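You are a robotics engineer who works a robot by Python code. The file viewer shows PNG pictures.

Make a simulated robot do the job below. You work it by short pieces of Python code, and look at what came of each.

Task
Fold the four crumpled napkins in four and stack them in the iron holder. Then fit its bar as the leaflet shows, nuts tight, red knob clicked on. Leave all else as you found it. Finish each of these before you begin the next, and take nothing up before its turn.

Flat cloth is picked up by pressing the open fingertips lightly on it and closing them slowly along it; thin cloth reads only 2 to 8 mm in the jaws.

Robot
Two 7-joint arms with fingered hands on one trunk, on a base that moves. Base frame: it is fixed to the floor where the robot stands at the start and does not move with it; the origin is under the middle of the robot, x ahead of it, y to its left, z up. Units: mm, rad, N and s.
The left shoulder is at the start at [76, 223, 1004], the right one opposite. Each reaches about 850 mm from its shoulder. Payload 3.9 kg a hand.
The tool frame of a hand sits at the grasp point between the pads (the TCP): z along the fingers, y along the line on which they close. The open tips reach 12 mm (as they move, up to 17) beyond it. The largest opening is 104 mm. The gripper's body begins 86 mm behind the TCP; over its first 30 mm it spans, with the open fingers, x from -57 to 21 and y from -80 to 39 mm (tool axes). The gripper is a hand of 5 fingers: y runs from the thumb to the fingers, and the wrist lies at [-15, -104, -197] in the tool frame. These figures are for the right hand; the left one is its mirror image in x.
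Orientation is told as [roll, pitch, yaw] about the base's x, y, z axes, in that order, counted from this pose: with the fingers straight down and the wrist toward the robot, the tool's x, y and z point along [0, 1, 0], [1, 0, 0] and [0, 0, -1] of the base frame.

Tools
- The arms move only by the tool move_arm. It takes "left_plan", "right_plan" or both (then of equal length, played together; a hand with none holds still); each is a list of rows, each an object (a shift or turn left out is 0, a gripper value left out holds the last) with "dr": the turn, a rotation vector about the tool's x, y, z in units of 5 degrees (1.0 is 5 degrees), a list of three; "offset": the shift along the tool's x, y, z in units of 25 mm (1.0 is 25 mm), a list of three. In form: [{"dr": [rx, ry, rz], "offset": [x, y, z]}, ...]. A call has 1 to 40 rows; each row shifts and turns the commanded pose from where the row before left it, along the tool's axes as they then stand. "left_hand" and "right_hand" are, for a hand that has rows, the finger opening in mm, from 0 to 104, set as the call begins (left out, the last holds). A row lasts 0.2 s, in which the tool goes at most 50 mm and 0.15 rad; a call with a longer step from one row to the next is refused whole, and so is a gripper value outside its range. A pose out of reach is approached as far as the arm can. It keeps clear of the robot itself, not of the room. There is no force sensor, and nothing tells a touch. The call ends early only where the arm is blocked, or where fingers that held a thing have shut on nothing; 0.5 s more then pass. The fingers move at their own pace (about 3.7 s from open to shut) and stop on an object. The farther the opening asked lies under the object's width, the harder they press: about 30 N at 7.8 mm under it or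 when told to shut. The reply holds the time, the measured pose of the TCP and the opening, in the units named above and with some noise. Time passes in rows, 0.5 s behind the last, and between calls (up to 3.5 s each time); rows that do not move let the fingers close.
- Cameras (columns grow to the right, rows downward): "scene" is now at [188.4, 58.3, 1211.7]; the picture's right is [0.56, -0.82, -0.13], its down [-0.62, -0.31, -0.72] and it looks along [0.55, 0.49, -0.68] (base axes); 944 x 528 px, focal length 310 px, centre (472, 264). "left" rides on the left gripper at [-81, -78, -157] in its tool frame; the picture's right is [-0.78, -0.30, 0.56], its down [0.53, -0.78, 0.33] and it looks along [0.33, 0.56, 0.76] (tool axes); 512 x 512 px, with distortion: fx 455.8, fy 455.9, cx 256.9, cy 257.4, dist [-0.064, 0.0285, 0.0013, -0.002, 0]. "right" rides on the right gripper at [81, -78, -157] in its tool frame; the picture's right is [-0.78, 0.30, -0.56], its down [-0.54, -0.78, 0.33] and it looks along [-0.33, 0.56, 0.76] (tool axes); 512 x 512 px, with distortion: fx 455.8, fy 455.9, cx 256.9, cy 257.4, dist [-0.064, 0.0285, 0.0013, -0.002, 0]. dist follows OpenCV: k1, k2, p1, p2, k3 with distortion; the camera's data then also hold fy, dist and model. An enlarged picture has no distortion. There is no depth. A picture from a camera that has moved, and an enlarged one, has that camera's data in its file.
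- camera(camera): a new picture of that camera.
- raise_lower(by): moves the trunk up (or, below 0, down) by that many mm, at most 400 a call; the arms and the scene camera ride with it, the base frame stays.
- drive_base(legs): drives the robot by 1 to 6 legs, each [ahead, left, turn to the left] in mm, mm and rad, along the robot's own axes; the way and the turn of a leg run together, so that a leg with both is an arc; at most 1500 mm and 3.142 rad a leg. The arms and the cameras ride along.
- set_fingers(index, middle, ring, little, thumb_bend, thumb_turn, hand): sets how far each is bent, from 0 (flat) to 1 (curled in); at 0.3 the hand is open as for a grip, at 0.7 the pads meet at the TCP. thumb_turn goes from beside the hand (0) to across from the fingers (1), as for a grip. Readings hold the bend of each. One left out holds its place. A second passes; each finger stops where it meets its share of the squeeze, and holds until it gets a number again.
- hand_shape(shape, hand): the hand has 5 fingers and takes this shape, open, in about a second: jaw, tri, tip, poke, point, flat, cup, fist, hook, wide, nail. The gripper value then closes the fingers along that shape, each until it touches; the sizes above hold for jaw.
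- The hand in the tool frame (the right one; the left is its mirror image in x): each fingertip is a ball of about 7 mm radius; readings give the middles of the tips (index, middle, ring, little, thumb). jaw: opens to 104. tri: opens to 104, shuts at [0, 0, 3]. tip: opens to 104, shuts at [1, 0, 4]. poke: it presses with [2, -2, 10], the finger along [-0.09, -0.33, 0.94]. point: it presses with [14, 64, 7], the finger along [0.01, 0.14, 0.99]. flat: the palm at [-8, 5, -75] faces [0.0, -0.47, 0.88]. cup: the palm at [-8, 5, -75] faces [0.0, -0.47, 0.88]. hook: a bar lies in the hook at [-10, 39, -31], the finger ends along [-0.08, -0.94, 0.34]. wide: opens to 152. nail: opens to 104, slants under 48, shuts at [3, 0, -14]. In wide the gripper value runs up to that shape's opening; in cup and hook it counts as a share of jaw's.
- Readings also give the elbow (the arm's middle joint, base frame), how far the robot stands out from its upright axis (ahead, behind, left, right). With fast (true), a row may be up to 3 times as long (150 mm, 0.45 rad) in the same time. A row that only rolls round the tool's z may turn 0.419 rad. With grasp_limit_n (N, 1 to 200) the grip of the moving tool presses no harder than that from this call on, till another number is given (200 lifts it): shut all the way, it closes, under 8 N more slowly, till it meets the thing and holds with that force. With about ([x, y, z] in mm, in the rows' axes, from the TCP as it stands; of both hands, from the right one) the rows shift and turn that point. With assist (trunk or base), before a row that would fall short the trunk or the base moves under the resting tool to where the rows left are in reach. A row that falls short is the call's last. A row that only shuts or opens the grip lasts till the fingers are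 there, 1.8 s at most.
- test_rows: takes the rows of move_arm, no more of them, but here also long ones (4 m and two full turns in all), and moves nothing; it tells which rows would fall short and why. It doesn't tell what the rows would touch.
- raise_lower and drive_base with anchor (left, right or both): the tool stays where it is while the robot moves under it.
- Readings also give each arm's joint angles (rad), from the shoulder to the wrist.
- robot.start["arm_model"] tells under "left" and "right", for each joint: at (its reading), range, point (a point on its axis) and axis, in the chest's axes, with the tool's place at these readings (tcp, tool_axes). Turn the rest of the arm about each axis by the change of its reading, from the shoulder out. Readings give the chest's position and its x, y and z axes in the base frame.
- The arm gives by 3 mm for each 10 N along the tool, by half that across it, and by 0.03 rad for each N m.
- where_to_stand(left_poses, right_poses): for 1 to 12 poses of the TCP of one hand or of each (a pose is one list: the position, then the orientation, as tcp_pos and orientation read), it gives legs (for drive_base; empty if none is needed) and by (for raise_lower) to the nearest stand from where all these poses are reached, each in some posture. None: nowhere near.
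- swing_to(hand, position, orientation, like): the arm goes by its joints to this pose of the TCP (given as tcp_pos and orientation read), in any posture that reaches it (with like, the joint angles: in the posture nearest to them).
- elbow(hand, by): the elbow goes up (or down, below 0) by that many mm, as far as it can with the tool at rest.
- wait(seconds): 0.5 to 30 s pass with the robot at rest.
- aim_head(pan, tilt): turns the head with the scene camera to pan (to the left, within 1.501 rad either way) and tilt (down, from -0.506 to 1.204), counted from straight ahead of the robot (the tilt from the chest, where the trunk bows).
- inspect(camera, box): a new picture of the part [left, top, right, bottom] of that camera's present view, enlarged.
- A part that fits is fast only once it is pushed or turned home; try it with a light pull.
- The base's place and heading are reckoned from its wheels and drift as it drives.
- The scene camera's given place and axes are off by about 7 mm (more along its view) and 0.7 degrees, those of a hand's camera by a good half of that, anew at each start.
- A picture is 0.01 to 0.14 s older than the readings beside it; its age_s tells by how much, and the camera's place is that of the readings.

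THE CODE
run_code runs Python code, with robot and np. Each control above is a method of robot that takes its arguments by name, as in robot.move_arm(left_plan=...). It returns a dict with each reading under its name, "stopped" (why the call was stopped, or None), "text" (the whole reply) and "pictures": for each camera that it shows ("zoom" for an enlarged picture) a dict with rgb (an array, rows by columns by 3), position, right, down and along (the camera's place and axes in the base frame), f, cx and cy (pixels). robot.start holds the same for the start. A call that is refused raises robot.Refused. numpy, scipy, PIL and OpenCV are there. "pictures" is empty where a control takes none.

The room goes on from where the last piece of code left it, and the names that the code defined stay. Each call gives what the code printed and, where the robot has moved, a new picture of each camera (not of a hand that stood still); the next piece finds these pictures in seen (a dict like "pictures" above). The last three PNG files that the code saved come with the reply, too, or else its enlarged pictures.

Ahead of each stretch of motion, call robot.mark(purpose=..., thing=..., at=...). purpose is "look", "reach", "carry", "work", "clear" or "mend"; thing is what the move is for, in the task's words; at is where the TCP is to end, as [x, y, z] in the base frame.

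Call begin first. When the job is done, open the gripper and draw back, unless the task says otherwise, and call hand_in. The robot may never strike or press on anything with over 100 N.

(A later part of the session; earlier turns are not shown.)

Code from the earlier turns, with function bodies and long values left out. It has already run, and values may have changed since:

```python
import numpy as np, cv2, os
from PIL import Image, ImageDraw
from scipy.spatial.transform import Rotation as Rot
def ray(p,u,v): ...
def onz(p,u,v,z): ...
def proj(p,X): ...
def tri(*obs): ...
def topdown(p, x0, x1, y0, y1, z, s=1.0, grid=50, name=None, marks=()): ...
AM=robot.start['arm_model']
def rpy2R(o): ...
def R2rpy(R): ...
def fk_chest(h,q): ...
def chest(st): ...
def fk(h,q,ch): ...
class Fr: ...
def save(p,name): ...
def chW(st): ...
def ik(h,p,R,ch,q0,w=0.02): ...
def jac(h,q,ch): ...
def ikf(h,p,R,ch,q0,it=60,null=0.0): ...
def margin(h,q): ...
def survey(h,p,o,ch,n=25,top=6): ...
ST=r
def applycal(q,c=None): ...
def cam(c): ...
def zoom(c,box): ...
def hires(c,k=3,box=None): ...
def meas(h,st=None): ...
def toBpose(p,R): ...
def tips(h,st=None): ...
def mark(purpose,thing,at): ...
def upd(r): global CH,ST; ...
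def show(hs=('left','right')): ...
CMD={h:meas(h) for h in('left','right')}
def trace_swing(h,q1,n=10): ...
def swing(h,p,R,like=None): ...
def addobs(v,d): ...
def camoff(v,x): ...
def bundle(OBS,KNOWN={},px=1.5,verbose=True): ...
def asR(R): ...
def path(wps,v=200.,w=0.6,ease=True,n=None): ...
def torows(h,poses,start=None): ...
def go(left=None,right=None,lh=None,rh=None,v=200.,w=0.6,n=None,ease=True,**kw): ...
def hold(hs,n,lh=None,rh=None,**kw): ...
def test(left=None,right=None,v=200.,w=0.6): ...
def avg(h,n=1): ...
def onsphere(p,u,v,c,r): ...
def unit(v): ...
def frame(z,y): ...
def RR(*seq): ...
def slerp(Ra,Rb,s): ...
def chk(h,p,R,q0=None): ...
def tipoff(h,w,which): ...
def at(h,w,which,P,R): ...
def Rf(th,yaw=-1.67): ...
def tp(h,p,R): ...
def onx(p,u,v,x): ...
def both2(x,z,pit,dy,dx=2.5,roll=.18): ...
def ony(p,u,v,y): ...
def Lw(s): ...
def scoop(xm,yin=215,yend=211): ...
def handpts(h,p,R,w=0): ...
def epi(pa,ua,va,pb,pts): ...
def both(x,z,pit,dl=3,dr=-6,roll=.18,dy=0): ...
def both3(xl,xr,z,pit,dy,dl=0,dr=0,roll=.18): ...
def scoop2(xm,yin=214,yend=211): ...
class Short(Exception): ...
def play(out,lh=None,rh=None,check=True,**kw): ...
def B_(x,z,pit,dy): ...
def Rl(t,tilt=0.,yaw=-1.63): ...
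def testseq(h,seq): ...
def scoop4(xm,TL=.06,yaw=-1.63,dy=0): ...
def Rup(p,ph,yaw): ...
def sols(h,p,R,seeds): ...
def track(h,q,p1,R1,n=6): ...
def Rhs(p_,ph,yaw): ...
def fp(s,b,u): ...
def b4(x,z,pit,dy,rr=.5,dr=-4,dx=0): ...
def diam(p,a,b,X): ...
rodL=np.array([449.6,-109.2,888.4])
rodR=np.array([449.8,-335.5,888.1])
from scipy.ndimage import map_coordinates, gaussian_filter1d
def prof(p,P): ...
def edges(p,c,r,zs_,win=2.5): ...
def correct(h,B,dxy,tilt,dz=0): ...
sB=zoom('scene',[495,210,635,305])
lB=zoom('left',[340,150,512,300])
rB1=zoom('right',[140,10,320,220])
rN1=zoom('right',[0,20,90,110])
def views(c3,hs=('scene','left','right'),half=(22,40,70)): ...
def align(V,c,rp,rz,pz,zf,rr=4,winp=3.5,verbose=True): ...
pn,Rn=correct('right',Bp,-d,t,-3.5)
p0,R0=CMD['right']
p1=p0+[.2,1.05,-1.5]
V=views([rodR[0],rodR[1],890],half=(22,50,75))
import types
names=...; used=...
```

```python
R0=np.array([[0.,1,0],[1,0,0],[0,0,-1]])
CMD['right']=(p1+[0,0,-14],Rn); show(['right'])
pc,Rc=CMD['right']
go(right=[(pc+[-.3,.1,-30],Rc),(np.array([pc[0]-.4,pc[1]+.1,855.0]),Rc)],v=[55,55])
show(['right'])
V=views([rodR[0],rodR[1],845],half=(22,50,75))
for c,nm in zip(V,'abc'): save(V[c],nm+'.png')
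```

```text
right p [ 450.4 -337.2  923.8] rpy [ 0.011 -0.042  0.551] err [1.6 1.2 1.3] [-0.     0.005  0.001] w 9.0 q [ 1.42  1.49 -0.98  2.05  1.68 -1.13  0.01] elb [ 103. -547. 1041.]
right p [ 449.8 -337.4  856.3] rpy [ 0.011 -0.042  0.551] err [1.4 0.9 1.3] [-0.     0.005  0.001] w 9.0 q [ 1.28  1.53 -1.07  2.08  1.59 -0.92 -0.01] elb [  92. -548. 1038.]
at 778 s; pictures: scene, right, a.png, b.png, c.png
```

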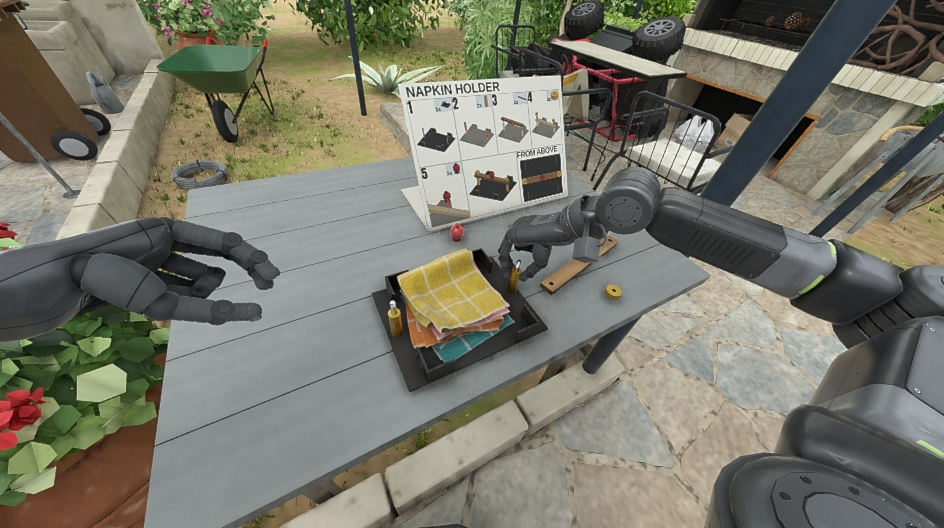

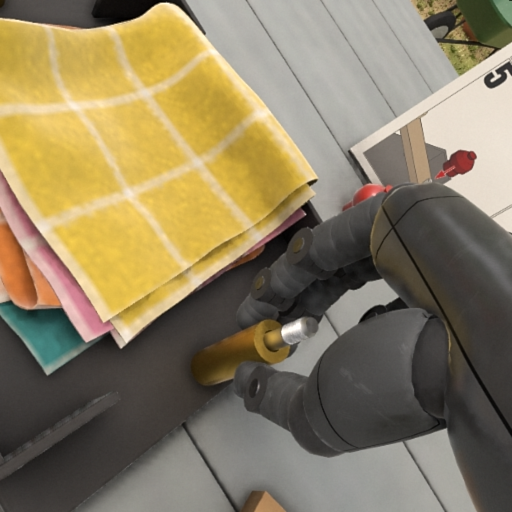

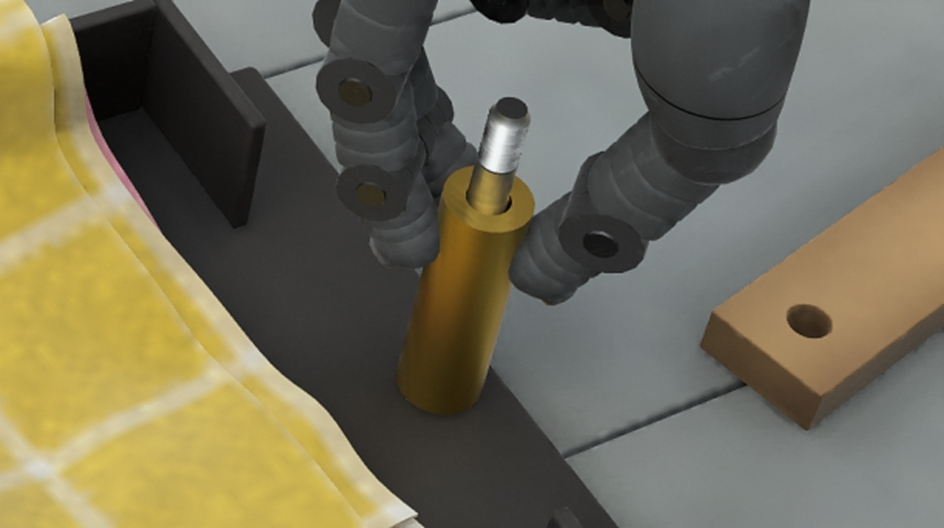

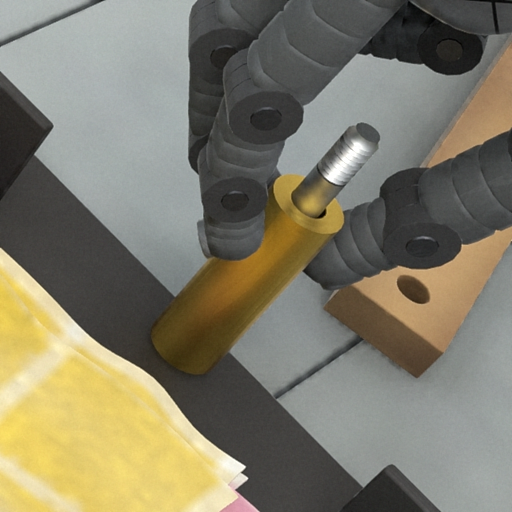

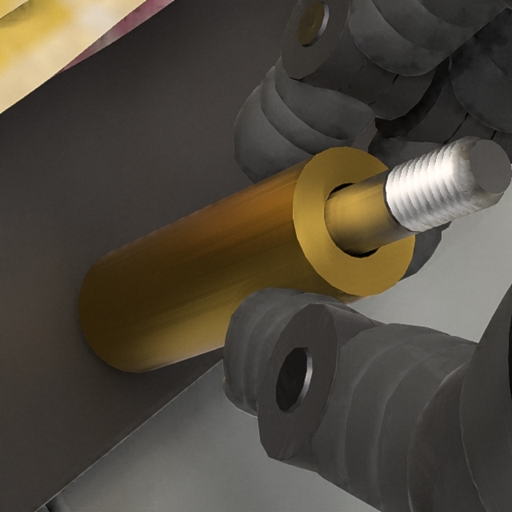

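```python
hA,r1=tri((sB,394,411),(lB,302,381),(V['scene'],809,321),(V['left'],413.5,289)); hB,r2=tri((sB,721,171),(lB,423,192),(rB1,373,416)); pin,r3=tri((sB,580,262),(lB,380,264),(rB1,139,90))
print(hA,r1,hB,r2,pin,r3,np.linalg.norm(hA-hB))
for nm,px in (('c1',(336,406)),('c2',(402,457)),('c3',(709,141)),('c4',(769,178))): print(nm,onz(sB,*px,812))
print(onz(rB1,425,431,812),onz(rB1,380,478,812),onz(rB1,361,493,800))
print(onz(V['scene'],713,314,812),onz(V['scene'],821,396,812),onz(V['scene'],808,429,800))
print('nut near',tri((sB,742,450),(rN1,244,221)), 'far',tri((sB,193,86),(lB,76,106)))
for px in [(184,95),(115,111),(80,157),(90,222),(142,289),(222,336),(306,349),(373,329),(399,281),(388,219),(340,158),(266,113)]: print(onz(rN1,*px,811.5).round(1),end=' ')
print(); print(onz(rN1,284,416,800),onz(rN1,204,405,800))
print(diam)
```

```text
[ 428.565 -415.481  814.995] [0.2, 0.3, 0.4, 0.2] [ 482.194 -637.732  812.829] [0.8, 0.7, 0.3] [ 456.12  -527.575  822.483] [0.6, 0.6, 0.2] 228.64002560783632
c1 [ 440.82  -399.519  812.   ]
c2 [ 411.854 -406.574  812.   ]
c3 [ 500.444 -648.508  812.   ]
c4 [ 471.475 -654.639  812.   ]
[ 500.084 -648.72   812.   ] [ 471.605 -655.875  812.   ] [ 473.545 -656.028  800.   ]
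[ 440.014 -399.446  812.   ] [ 411.942 -406.626  812.   ] [ 412.536 -407.741  800.   ]
nut near (array([ 362.348, -521.144,  815.048]), [0.1, 0.1]) far (array([ 612.642, -451.129,  817.032]), [0.1, 0.1])
[ 365.8 -503.2  811.5] [ 357.9 -504.7  811.5] [ 351.9 -509.7  811.5] [ 349.3 -517.1  811.5] [ 350.5 -525.1  811.5] [ 355.6 -531.3  811.5] [ 363.2 -533.9  811.5] [ 371.3 -532.6  811.5] [ 377.1 -527.4  811.5] [ 379.8 -519.9  811.5] [ 378.5 -512.   811.5] [ 373.3 -506.   811.5] 
[ 363.248 -533.812  800.   ] [ 355.797 -531.239  800.   ]
<function diam at 0x7fcf2e77b4c0>
at 778 s; pictures: none, as the robot has not moved
```

```python
print(onz(sB,394,411,811.5),onz(sB,721,171,811.5),onz(V['scene'],809,321,811.5),onz(V['left'],413.5,289,811.5),onz(rB1,373,416,811.5))
barC=np.array([456.,-527.5]); ybar=np.arctan2(500.2-440.4,648.6-399.5); print(ybar)
for yaw in (ybar,):
    q=chk('right',[*barC,812.5],RR('z',yaw))
for z_ in (905,876):
    for pit in (0,.15,.3,-.15):
        q=chk('right',[449.7,-222.3,z_],RR('y',pit))
print(AM if isinstance(AM,str) else [(j['range']) for j in robot.start['arm_model']['right']['joints']] if 'joints' in robot.start['arm_model']['right'] else robot.start['arm_model']['right'].keys())
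```

```text
[ 430.634 -418.104  811.5  ] [ 483.537 -638.583  811.5  ] [ 430.219 -418.14   811.5  ] [ 429.376 -420.883  811.5  ] [ 483.344 -637.741  811.5  ]
0.23560571284656492
right [ 456. -528.  812.] [ 1.13  1.65 -1.1   1.67  1.78 -0.8  -0.3 ] e 0.0 0.000 m 0.85 elb [  58. -553. 1054.] wr [ 358. -566. 1010.]
right [ 450. -222.  905.] [ 1.74  1.1  -1.33  2.31  1.13 -1.51  1.18] e 0.0 0.000 m 0.20 elb [ 225. -509. 1045.] wr [ 345. -237. 1102.]
right [ 450. -222.  905.] [ 1.83  1.06 -1.4   2.19  1.29 -1.53  1.12] e 0.0 0.000 m 0.32 elb [ 237. -501. 1060.] wr [ 376. -237. 1116.]
right [ 450. -222.  905.] [ 1.9   1.   -1.48  2.07  1.45 -1.56  1.06] e 0.0 0.000 m 0.45 elb [ 250. -491. 1074.] wr [ 408. -237. 1124.]
right [ 450. -222.  905.] [ 1.62  1.15 -1.25  2.42  0.93 -1.49  1.24] e 0.0 0.000 m 0.09 elb [ 212. -516. 1029.] wr [ 317. -237. 1084.]
right [ 450. -222.  876.] [ 1.62  1.11 -1.31  2.33  1.03 -1.48  1.19] e 0.0 0.000 m 0.18 elb [ 222. -510. 1026.] wr [ 345. -237. 1073.]
right [ 450. -222.  876.] [ 1.72  1.06 -1.38  2.21  1.21 -1.51  1.13] e 0.0 0.000 m 0.30 elb [ 236. -502. 1041.] wr [ 376. -237. 1087.]
right [ 450. -222.  876.] [ 1.8   1.01 -1.46  2.09  1.37 -1.53  1.07] e 0.0 0.000 m 0.43 elb [ 250. -493. 1055.] wr [ 408. -237. 1095.]
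right [ 450. -222.  876.] [ 1.5   1.15 -1.24  2.43  0.83 -1.46  1.25] e 0.0 0.000 m 0.08 elb [ 208. -517. 1011.] wr [ 317. -237. 1055.]
dict_keys(['at', 'range', 'point', 'axis', 'slides', 'tcp', 'tool_axes'])
at 778 s; pictures: none, as the robot has not moved
```

```python
barC=np.array([456.9,-528.1]); ybar=.2363; Rb=RR('z',ybar)
pc,Rc=CMD['right']
mark('clear','sleeve',pc+[0,0,52])
hold(['right'],3,rh=28)
go(right=[(pc+[0,0,54],Rc)],v=130,ease=False,rh=40)
mark('reach','bar',[*barC,812.5])
go(right=[((452,-390,918),slerp(Rc,Rb,.35)),((455.5,-510,875),Rb),(np.array([*barC,842])-[1.2,1.2,0],Rb)],v=[200,200,130],rh=52)
show(['right']); print(tips('right'))
rB2=cam('right'); save(rB2,'a.png')
V=views([*barC,815],half=(30,60,90)); save(V['scene'],'b.png'); save(V['right'],'c.png')
print(proj(V['right'],[*barC,822.5]),proj(V['scene'],[*barC,822.5]))
```

```text
right p [ 457.1 -527.8  843.2] rpy [ 0.007 -0.002  0.24 ] err [1.4 1.5 1.2] [ 0.007 -0.     0.004] w 49.7 q [ 1.2   1.66 -1.08  1.66  1.8  -0.89 -0.3 ] elb [  56. -550. 1057.]
[[ 487.527 -511.433  839.227]
 [ 490.793 -527.724  839.21 ]
 [ 456.133 -554.451  899.307]
 [ 457.584 -564.642  905.633]
 [ 424.662 -535.576  840.134]]
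[280.594 247.187] [480.721 246.528]
at 782 s; pictures: scene, right, a.png, b.png, c.png
```

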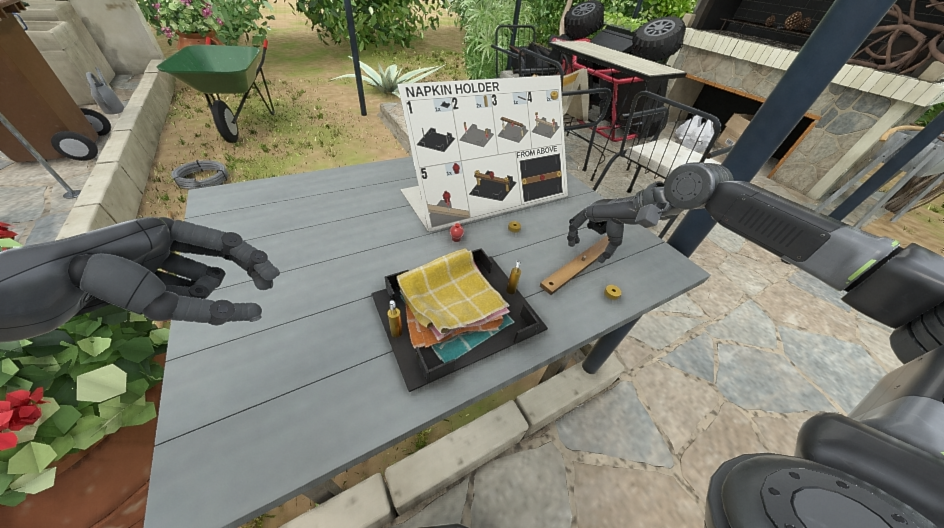

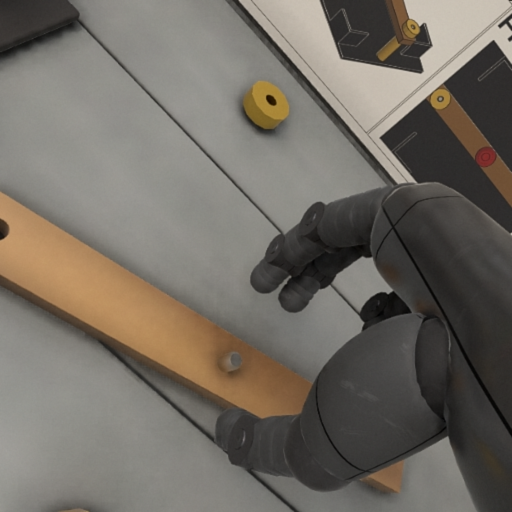

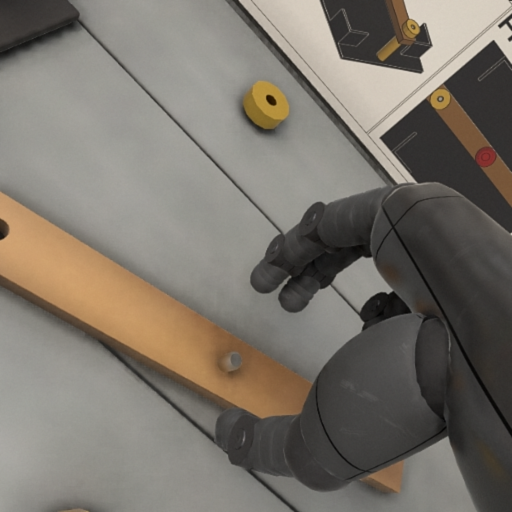

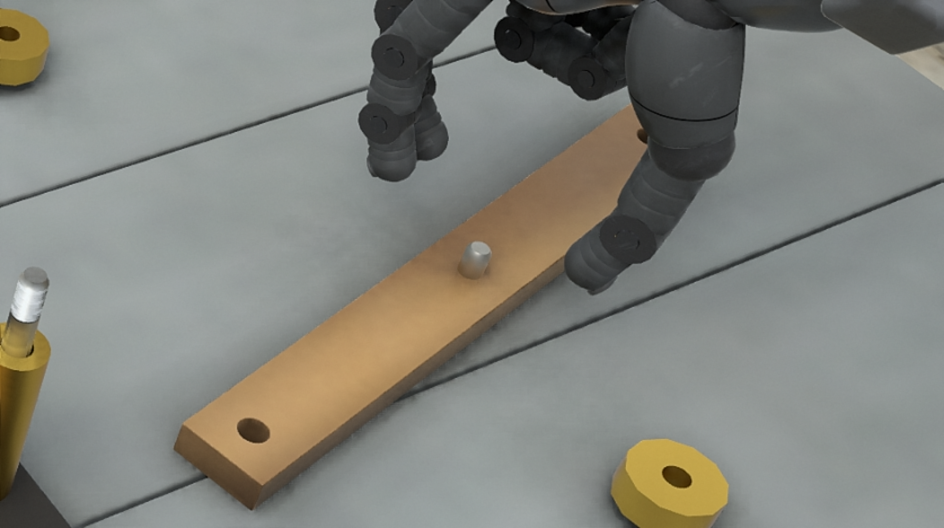

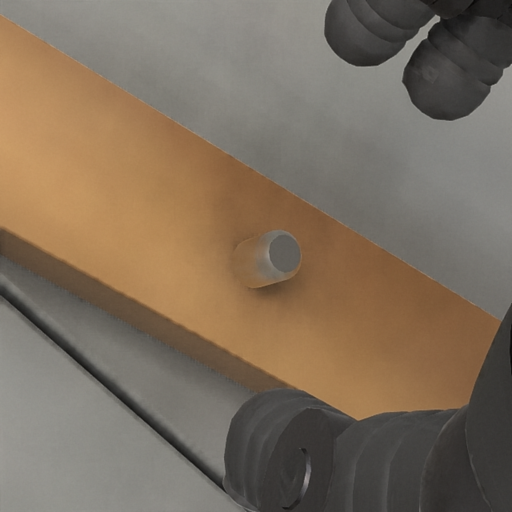

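```python
rN2=zoom('right',[226,64,306,144])
print(onz(V['right'],284,253,822.3), tri((V['right'],284,253),(V['scene'],480,247)))
pgb=np.array([456.6,-528.8,812.3])+Rb@np.array([0,.5,0])-[1.3,1.4,1.2]
go(right=[(pgb,Rb)],v=70)
show(['right'])
mark('carry','bar',[449.7,-222.3,876])
hold(['right'],7,rh=0,grasp_limit_n=20)
show(['right']); print(tips('right'))
V=views([*barC,815],half=(30,60,90)); save(V['scene'],'b.png'); save(V['right'],'c.png'); save(rN2,'a.png')
```

```text
[ 456.677 -529.206  822.3  ] (array([ 457.904, -529.852,  820.504]), [0.2, 0.2])
right p [ 457.3 -528.7  812.2] rpy [ 0.007 -0.002  0.24 ] err [1.5 1.4 1.1] [ 0.007 -0.     0.004] w 49.7 q [ 1.16  1.65 -1.13  1.65  1.8  -0.8  -0.33] elb [  59. -550. 1055.]
right p [ 457.2 -528.7  812. ] rpy [ 0.007 -0.002  0.24 ] err [1.4 1.4 0.9] [ 0.007 -0.     0.004] w 21.2 q [ 1.16  1.65 -1.13  1.65  1.81 -0.8  -0.33] elb [  59. -550. 1055.]
[[ 471.415 -515.795  808.598]
 [ 477.44  -533.26   808.072]
 [ 456.799 -554.664  877.013]
 [ 459.382 -566.529  882.527]
 [ 435.422 -535.312  808.746]]
at 786 s; pictures: scene, right, b.png, c.png, a.png
```

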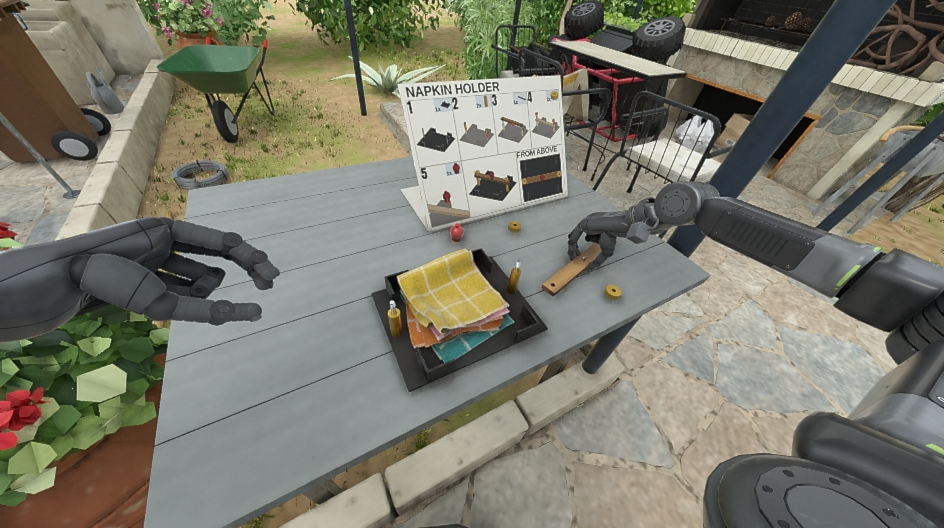

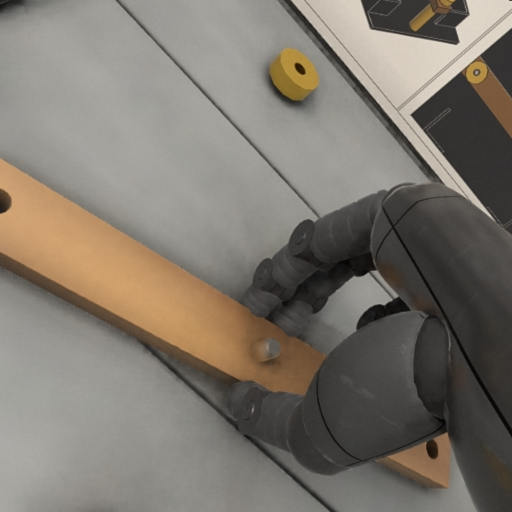

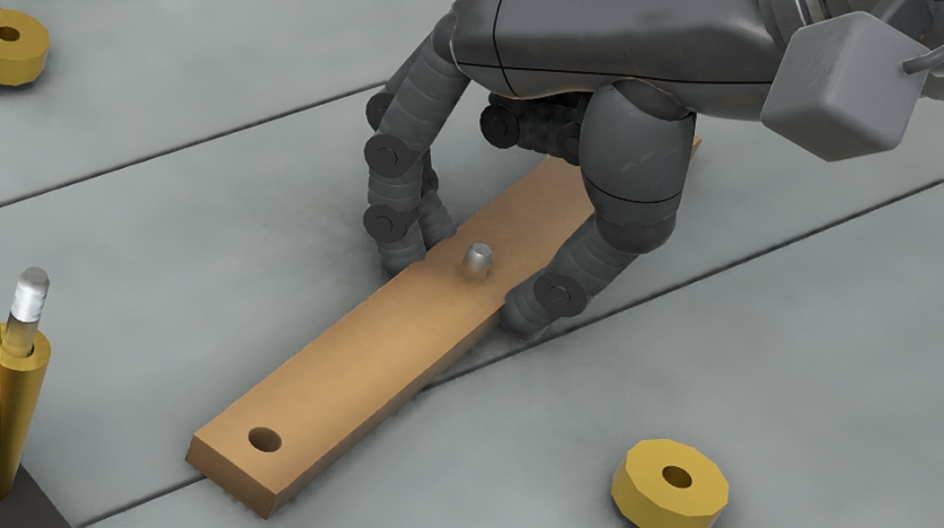

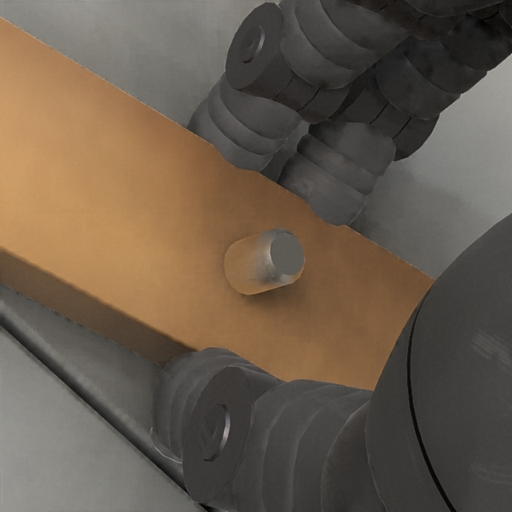

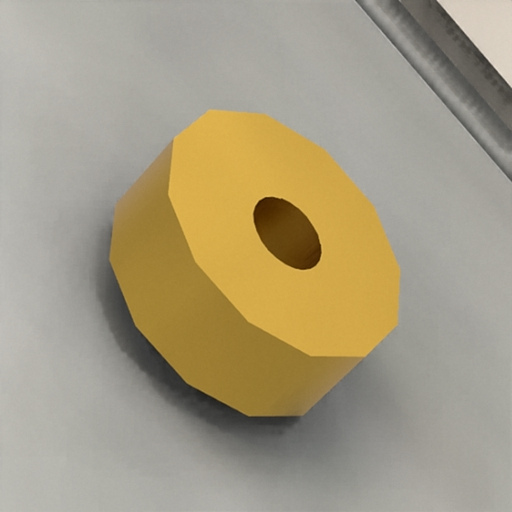

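```python
pr=cam('right')
hA=onz(V['scene'],264.5,439,811.5); hA2=onz(pr,2,201,811.5); hB2=onz(pr,432,449,811.5); pin=onz(V['right'],286,253,821.5)
print(hA,hA2,hB2,pin)
pm,Rm=meas('right'); bc=(hA2+hB2)/2; dv=hB2-hA2; yb=np.arctan2(dv[0],-dv[1]); print(bc,yb,np.linalg.norm(dv))
mid=(rodL+rodR)/2; yr_=np.arctan2(rodR[0]-rodL[0],-(rodR[1]-rodL[1]))
Q=Rot.from_euler('z',yr_-yb).as_matrix(); pc,Rc=CMD['right']
Rt=Q@Rc; pt=np.array([mid[0],mid[1],888.3+11.5+9])+Q@(pm-bc)-(pm-pc); print(pt,R2rpy(Rt))
go(right=[(pc+[0,0,22],Rc),(pc+[-1,22,95],slerp(Rc,Rt,.15)),((452,-400,930),slerp(Rc,Rt,.6)),(pt+[0,-18,14],Rt),(pt,Rt)],v=[70,170,190,190,60])
show(['right'])
```

```text
[ 426.289 -419.058  811.5  ] [ 427.695 -420.631  811.5  ] [ 486.091 -638.974  811.5  ] [ 456.677 -529.409  821.5  ]
[ 456.893 -529.803  811.5  ] 0.2613345189421711 226.0175442381565
[ 448.874 -222.738  908.4  ] [ 0.     0.    -0.024]
right p [ 449.3 -221.4  910.8] rpy [ 0.002  0.003 -0.018] err [0.4 1.4 2.4] [0.002 0.003 0.006] w 21.2 q [ 1.48  1.05 -1.    2.31  1.09 -1.66  1.13] elb [ 234. -498. 1008.]
at 790 s; pictures: scene, right
```

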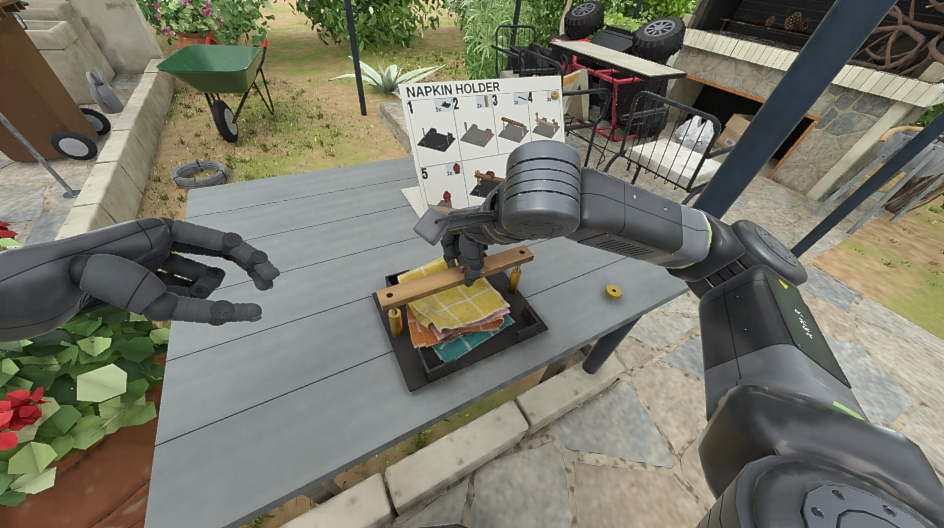

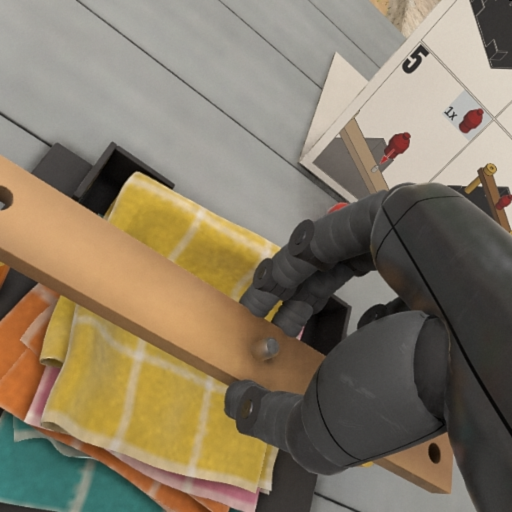

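```python
def endviews(zc=890):
    E={}
    ps_=cam('scene'); pl=cam('left')
    for nm,rod in (('L',rodL),('R',rodR)):
        c3=[rod[0],rod[1],zc]
        u_,v_=proj(ps_,c3); hw=24 if nm=='L' else 20; E['s'+nm]=zoom('scene',[u_-hw*1.79,v_-hw,u_+hw*1.79,v_+hw])
        u_,v_=proj(pl,c3); hw=55 if nm=='L' else 40; E['l'+nm]=zoom('left',[u_-hw,v_-hw,u_+hw,v_+hw])
    return E
E=endviews()
def sheet(E,keys,name):
    ims=[E[k]['rgb'] for k in keys]; H=max(i.shape[0] for i in ims)
    Image.fromarray(np.hstack([np.pad(i,((0,H-i.shape[0]),(0,0),(0,0))) for i in ims])).save(name)
save(E['sL'],'a.png'); save(E['sR'],'b.png'); sheet(E,['lL','lR'],'c.png')
```

```text
at 790 s; pictures: a.png, b.png, c.png
```

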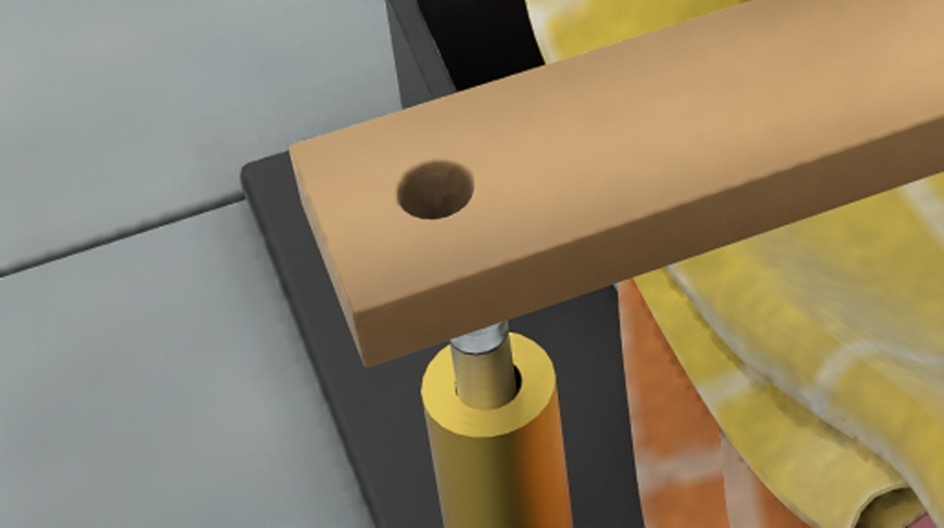

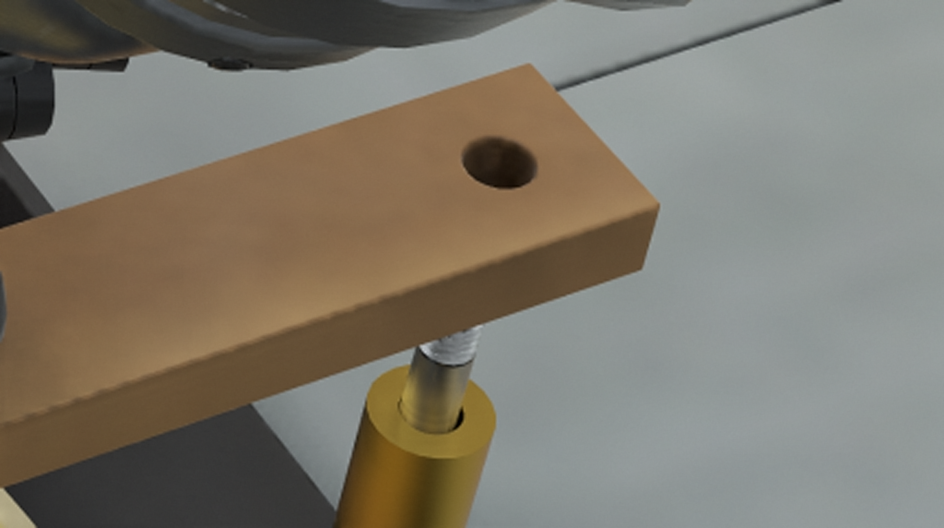

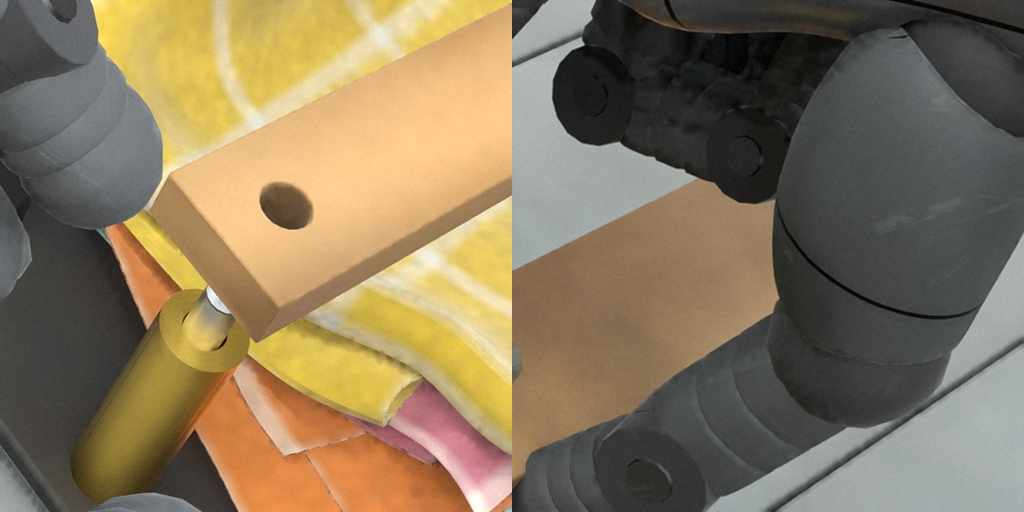

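```python
def lat(p,px,rod):
    o,d=ray(p,*px); h=np.array([rod[0]-o[0],rod[1]-o[1],0]); D=np.linalg.norm(h); h/=D; u=np.array([-h[1],h[0],0])
    X=o+d*D/(d@h); return u,(X-rod)@u,X[2],-(d[2]/(d@h))
def holefit(p,px,r=45):
    im=p['rgb'].astype(float); g=im.sum(2); x0,y0=int(px[0]),int(px[1]); th=np.linspace(0,2*np.pi,48,endpoint=False); pts=[]
    from scipy.ndimage import map_coordinates
    for a in th:
        s=np.arange(r*.35,r*1.25,.25); pr_=map_coordinates(g,[px[1]+s*np.sin(a),px[0]+s*np.cos(a)],order=1)
        gg=gaussian_filter1d(pr_,4,order=1); k=s[gg.argmax()]; pts.append((px[0]+k*np.cos(a),px[1]+k*np.sin(a)))
    (cx,cy),ax,an=cv2.fitEllipse(np.array(pts,np.float32)); return (cx,cy),np.round(ax,1)
import cv2
def barstate(E,pxs):
    out={}
    for k,px in pxs.items():
        rod=rodL if k[1]=='L' else rodR
        c,ax=holefit(E[k],px,45 if k[0]=='s' else 33); u,l,z,sl=lat(E[k],c,rod); _,a=edges(E[k],rod,4,[866,868,870,872],win=1.6)
        ok=np.abs(a[:,2]-8)<.4; ro=np.median(a[ok,1]) if ok.any() else np.nan
        print(k,np.round(c,1),ax,'u',u.round(2),'lat',round(l,2),'rod',round(ro,2),a[:,2],'z@axis',round(z,1),'slope',round(sl,2)); out[k]=(u,l-ro,z,sl)
    return out
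Bs=barstate(E,{'sL':(435.5,189.5),'lL':(286.5,205.5),'sR':(500,162.5)})
def barsolve(Bs):
    dL=np.linalg.solve([Bs['sL'][0][:2],Bs['lL'][0][:2]],[Bs['sL'][1],Bs['lL'][1]])
    uR=Bs['sR'][0]; dR=np.array([(Bs['sR'][1]-uR[1]*dL[1])/uR[0],dL[1]])
    zz={k:Bs[k][2]-Bs[k][3]*(np.array([Bs[k][0][1],-Bs[k][0][0]])@(dL if k[1]=='L' else dR)) for k in Bs}
    print('dL',dL.round(2),'dR',dR.round(2),{k:round(v,1) for k,v in zz.items()}); return dL,dR,zz
dL,dR,zz=barsolve(Bs)
# corners for roll about the long axis
print(tri((E['sL'],290,147),(E['lL'],171,174)),tri((E['sL'],354,312),(E['lL'],278,309)),tri((E['sL'],366,367),(E['lL'],257,342)))
print('thread ring',lat(E['sL'],(480,334),rodL)[2],'sleeve tops',lat(E['sL'],(488.5,384),rodL)[2],lat(E['lL'],(204,331),rodL)[2],lat(E['sR'],(431,412),rodR)[2])
```

```text
sL [435.1 189.8] [57.2 78.1] u [0.2  0.98 0.  ] lat 2.87 rod 0.04 [8.32 7.88 7.92 7.92] z@axis 906.1 slope 1.18
lL [285.7 205.4] [42.2 57.9] u [0.94 0.35 0.  ] lat 0.53 rod 0.24 [8.   7.04 7.   6.84] z@axis 905.0 slope 1.1
sR [498.8 162.6] [49.5 76.6] u [0.7  0.71 0.  ] lat 0.06 rod 0.34 [6.56 8.12 8.   8.  ] z@axis 908.8 slope 0.85
dL [-0.84  3.06] dR [-3.49  3.06] {'sL': np.float64(907.8), 'lL': np.float64(908.5), 'sR': np.float64(912.8)}
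(array([463.63 , -91.675, 907.425]), [0.3, 0.3]) (array([434.325, -91.299, 907.345]), [0.0, 0.0]) (array([433.924, -91.559, 896.703]), [0.3, 0.3])
thread ring 874.6396740053015 sleeve tops 863.2439324413992 863.4665595503507 862.2037251047931
at 790 s; pictures: none, as the robot has not moved
```

```python
def barmove(dL,dR,phi,dz):
    pc,Rc=CMD['right']; pm=meas('right')[0]; th=(dL[0]-dR[0])/226.3
    Q=Rot.from_rotvec([phi,0,th]).as_matrix(); B=np.array([mid[0]+(dL[0]+dR[0])/2,mid[1]+dL[1],pm[2]-6])
    pn=B+Q@(pm-B)+[-(dL[0]+dR[0])/2,-dL[1],dz]
    return pc+pn-pm,Q@Rc
pn,Rn=barmove(dL,dR,.009,-6.5)
go(right=[(pn,Rn)],n=3); show(['right'])
E=endviews()
g={k:proj(E[k],[*(rodL if k[1]=='L' else rodR)[:2],902.5 if k[1]=='L' else 905.5]) for k in ('sL','lL','sR')}; print(g)
Bs=barstate(E,g); dL,dR,zz=barsolve(Bs)
save(E['sL'],'a.png'); save(E['sR'],'b.png'); sheet(E,['lL','lR'],'c.png')
```

```text
right p [ 451.6 -224.5  904.4] rpy [ 0.014  0.    -0.009] err [0.6 1.4 2.5] [ 0.005 -0.     0.003] w 21.2 q [ 1.46  1.07 -1.    2.31  1.08 -1.62  1.11] elb [ 227. -502. 1005.]
{'sL': array([459.741, 203.85 ]), 'lL': array([282.215, 215.892]), 'sR': array([493.723, 181.441])}
sL [460.9 200.4] [57.3 76.1] u [0.2  0.98 0.  ] lat -0.2 rod 0.02 [8.32 7.88 7.88 6.76] z@axis 903.2 slope 1.19
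lL [283.1 210.2] [41.3 56.8] u [0.94 0.35 0.  ] lat 0.43 rod 0.26 [8.04 6.12 7.12 8.44] z@axis 903.8 slope 1.1
sR [493.4 182.4] [49.1 75.1] u [0.7  0.71 0.  ] lat 0.01 rod 0.31 [6.64 8.12 7.84 6.24] z@axis 905.3 slope 0.86
dL [ 0.29 -0.29] dR [-0.14 -0.29] {'sL': np.float64(902.7), 'lL': np.float64(903.4), 'sR': np.float64(905.2)}
at 791 s; pictures: scene, right, a.png, b.png, c.png
```

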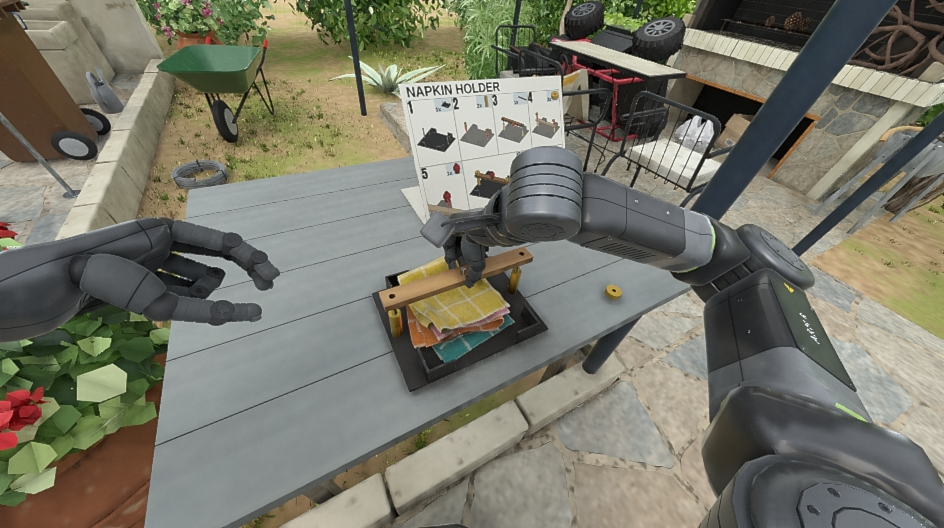

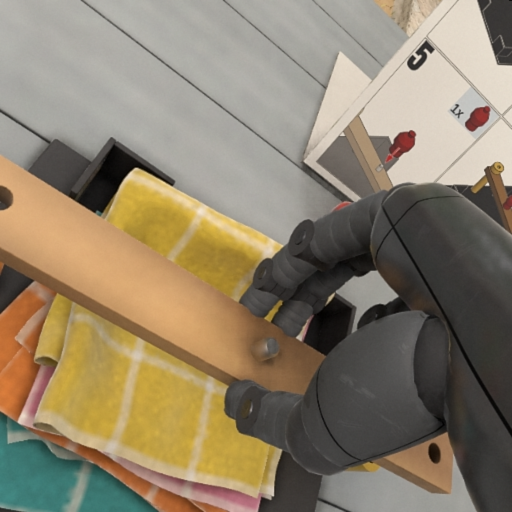

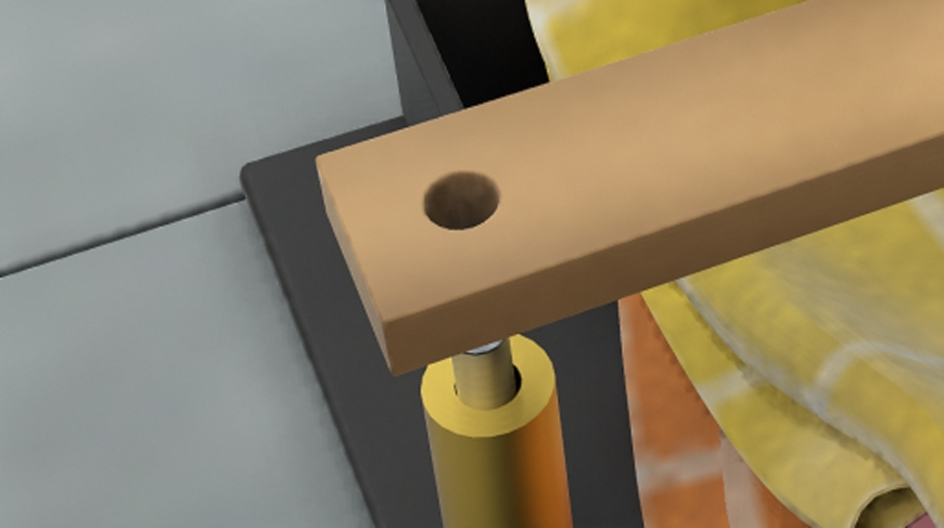

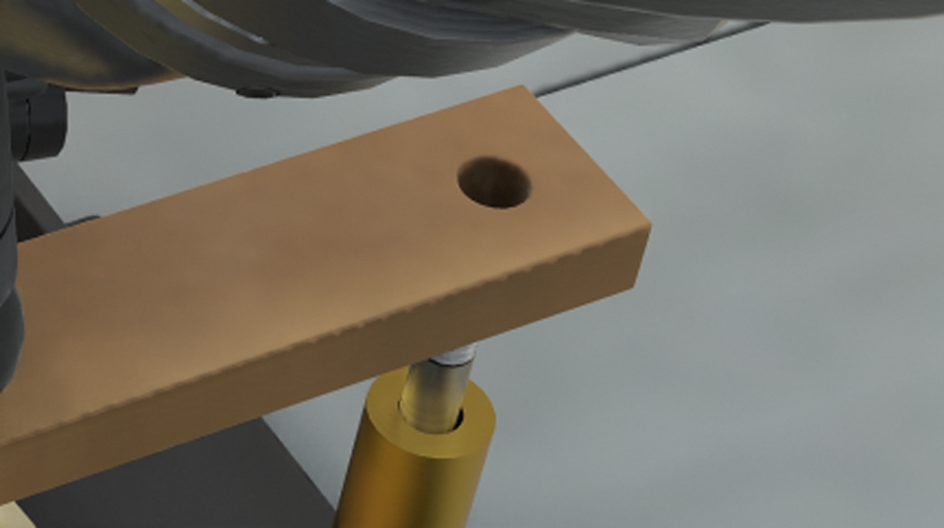

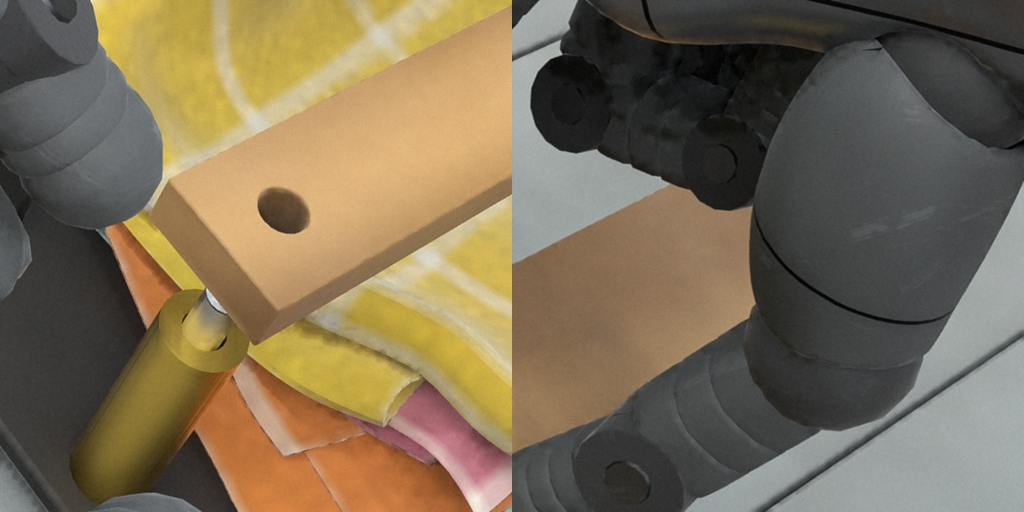

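```python
pc,Rc=CMD['right']
play({'right':[(pc+[0,.15,-z_],Rc) for z_ in (2,4,6,8,10.5,13.5,17)]}); show(['right'])
E=endviews(); save(E['sL'],'a.png'); save(E['sR'],'b.png'); sheet(E,['lL','lR'],'c.png')
```

```text
right p [ 451.4 -224.8  886.9] rpy [ 0.014  0.    -0.009] err [0.3 0.9 2. ] [ 0.005 -0.     0.003] w 21.2 q [ 1.41  1.09 -1.02  2.32  1.03 -1.58  1.12] elb [ 222. -504.  998.]
at 793 s; pictures: scene, right, a.png, b.png, c.png
```

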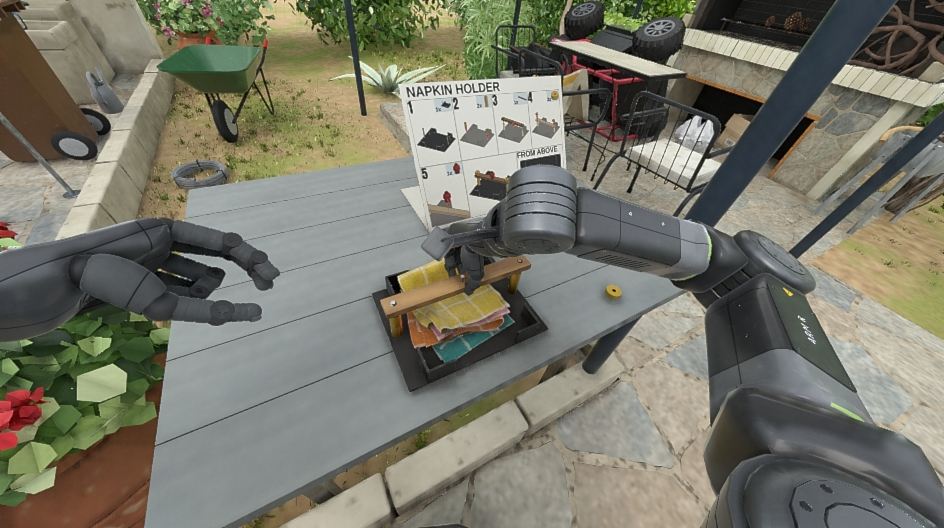

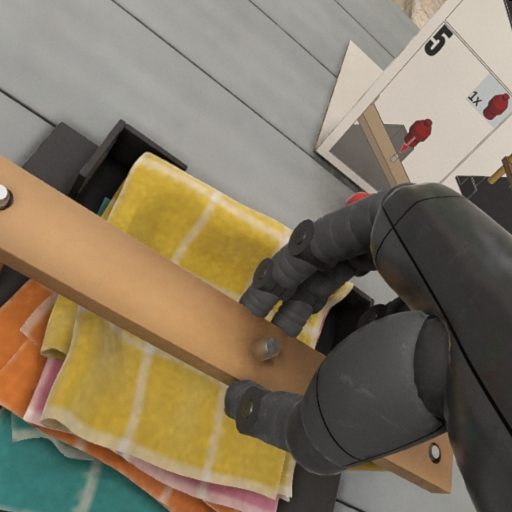

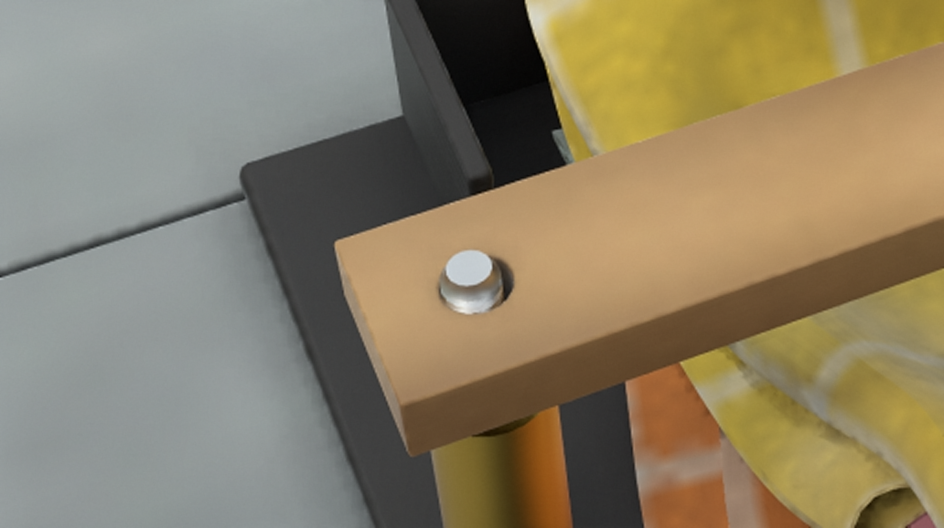

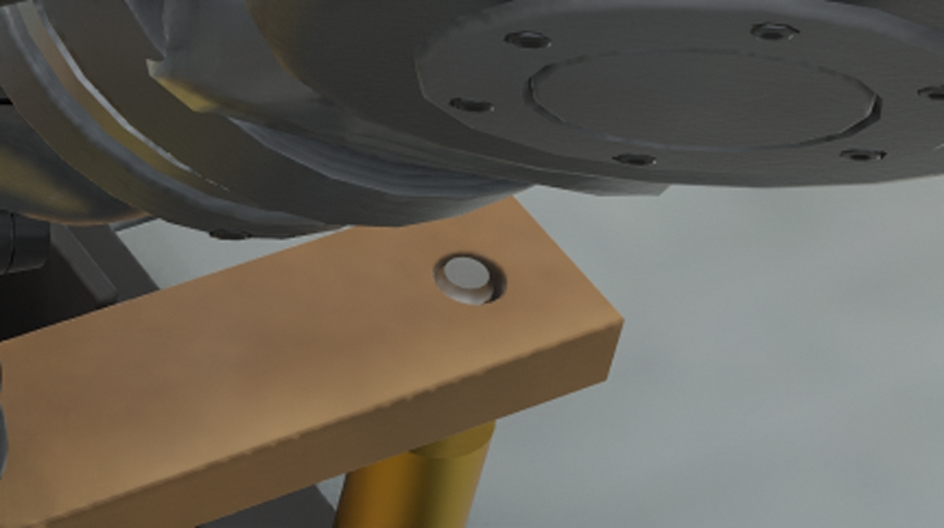

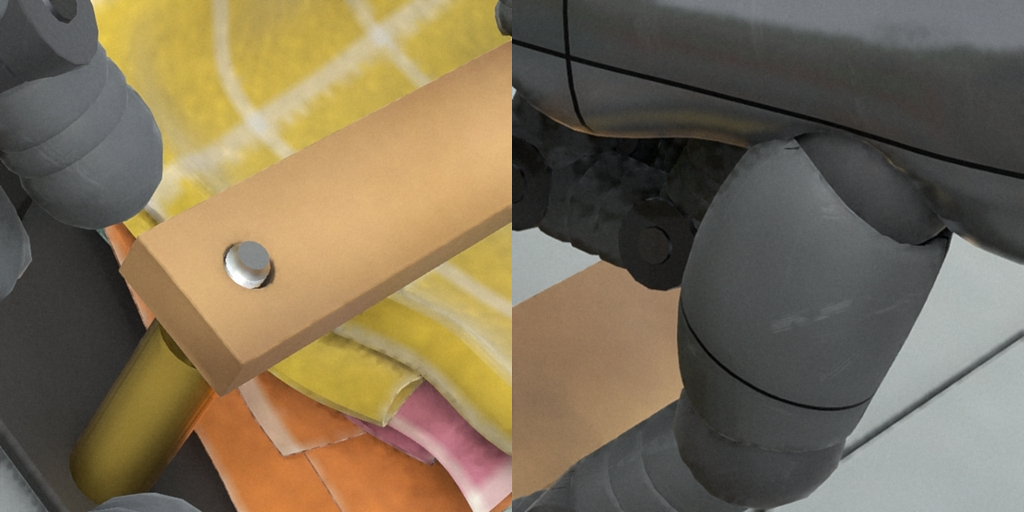

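```python
pc,Rc=CMD['right']; Rl=Rot.from_rotvec([.009,0,0]).as_matrix()@Rc
go(right=[(pc+[0,.6,-12.0],Rl)],n=4); show(['right'])
E=endviews(880); save(E['sL'],'a.png'); save(E['sR'],'b.png'); sheet(E,['lL','lR'],'c.png')
```

```text
right p [ 451.7 -224.1  875.4] rpy [ 0.014  0.    -0.009] err [0.6 1.  2.5] [-0.004 -0.     0.003] w 21.2 q [ 1.38  1.09 -1.03  2.33  1.   -1.56  1.13] elb [ 220. -505.  994.]
at 795 s; pictures: scene, right, a.png, b.png, c.png
```

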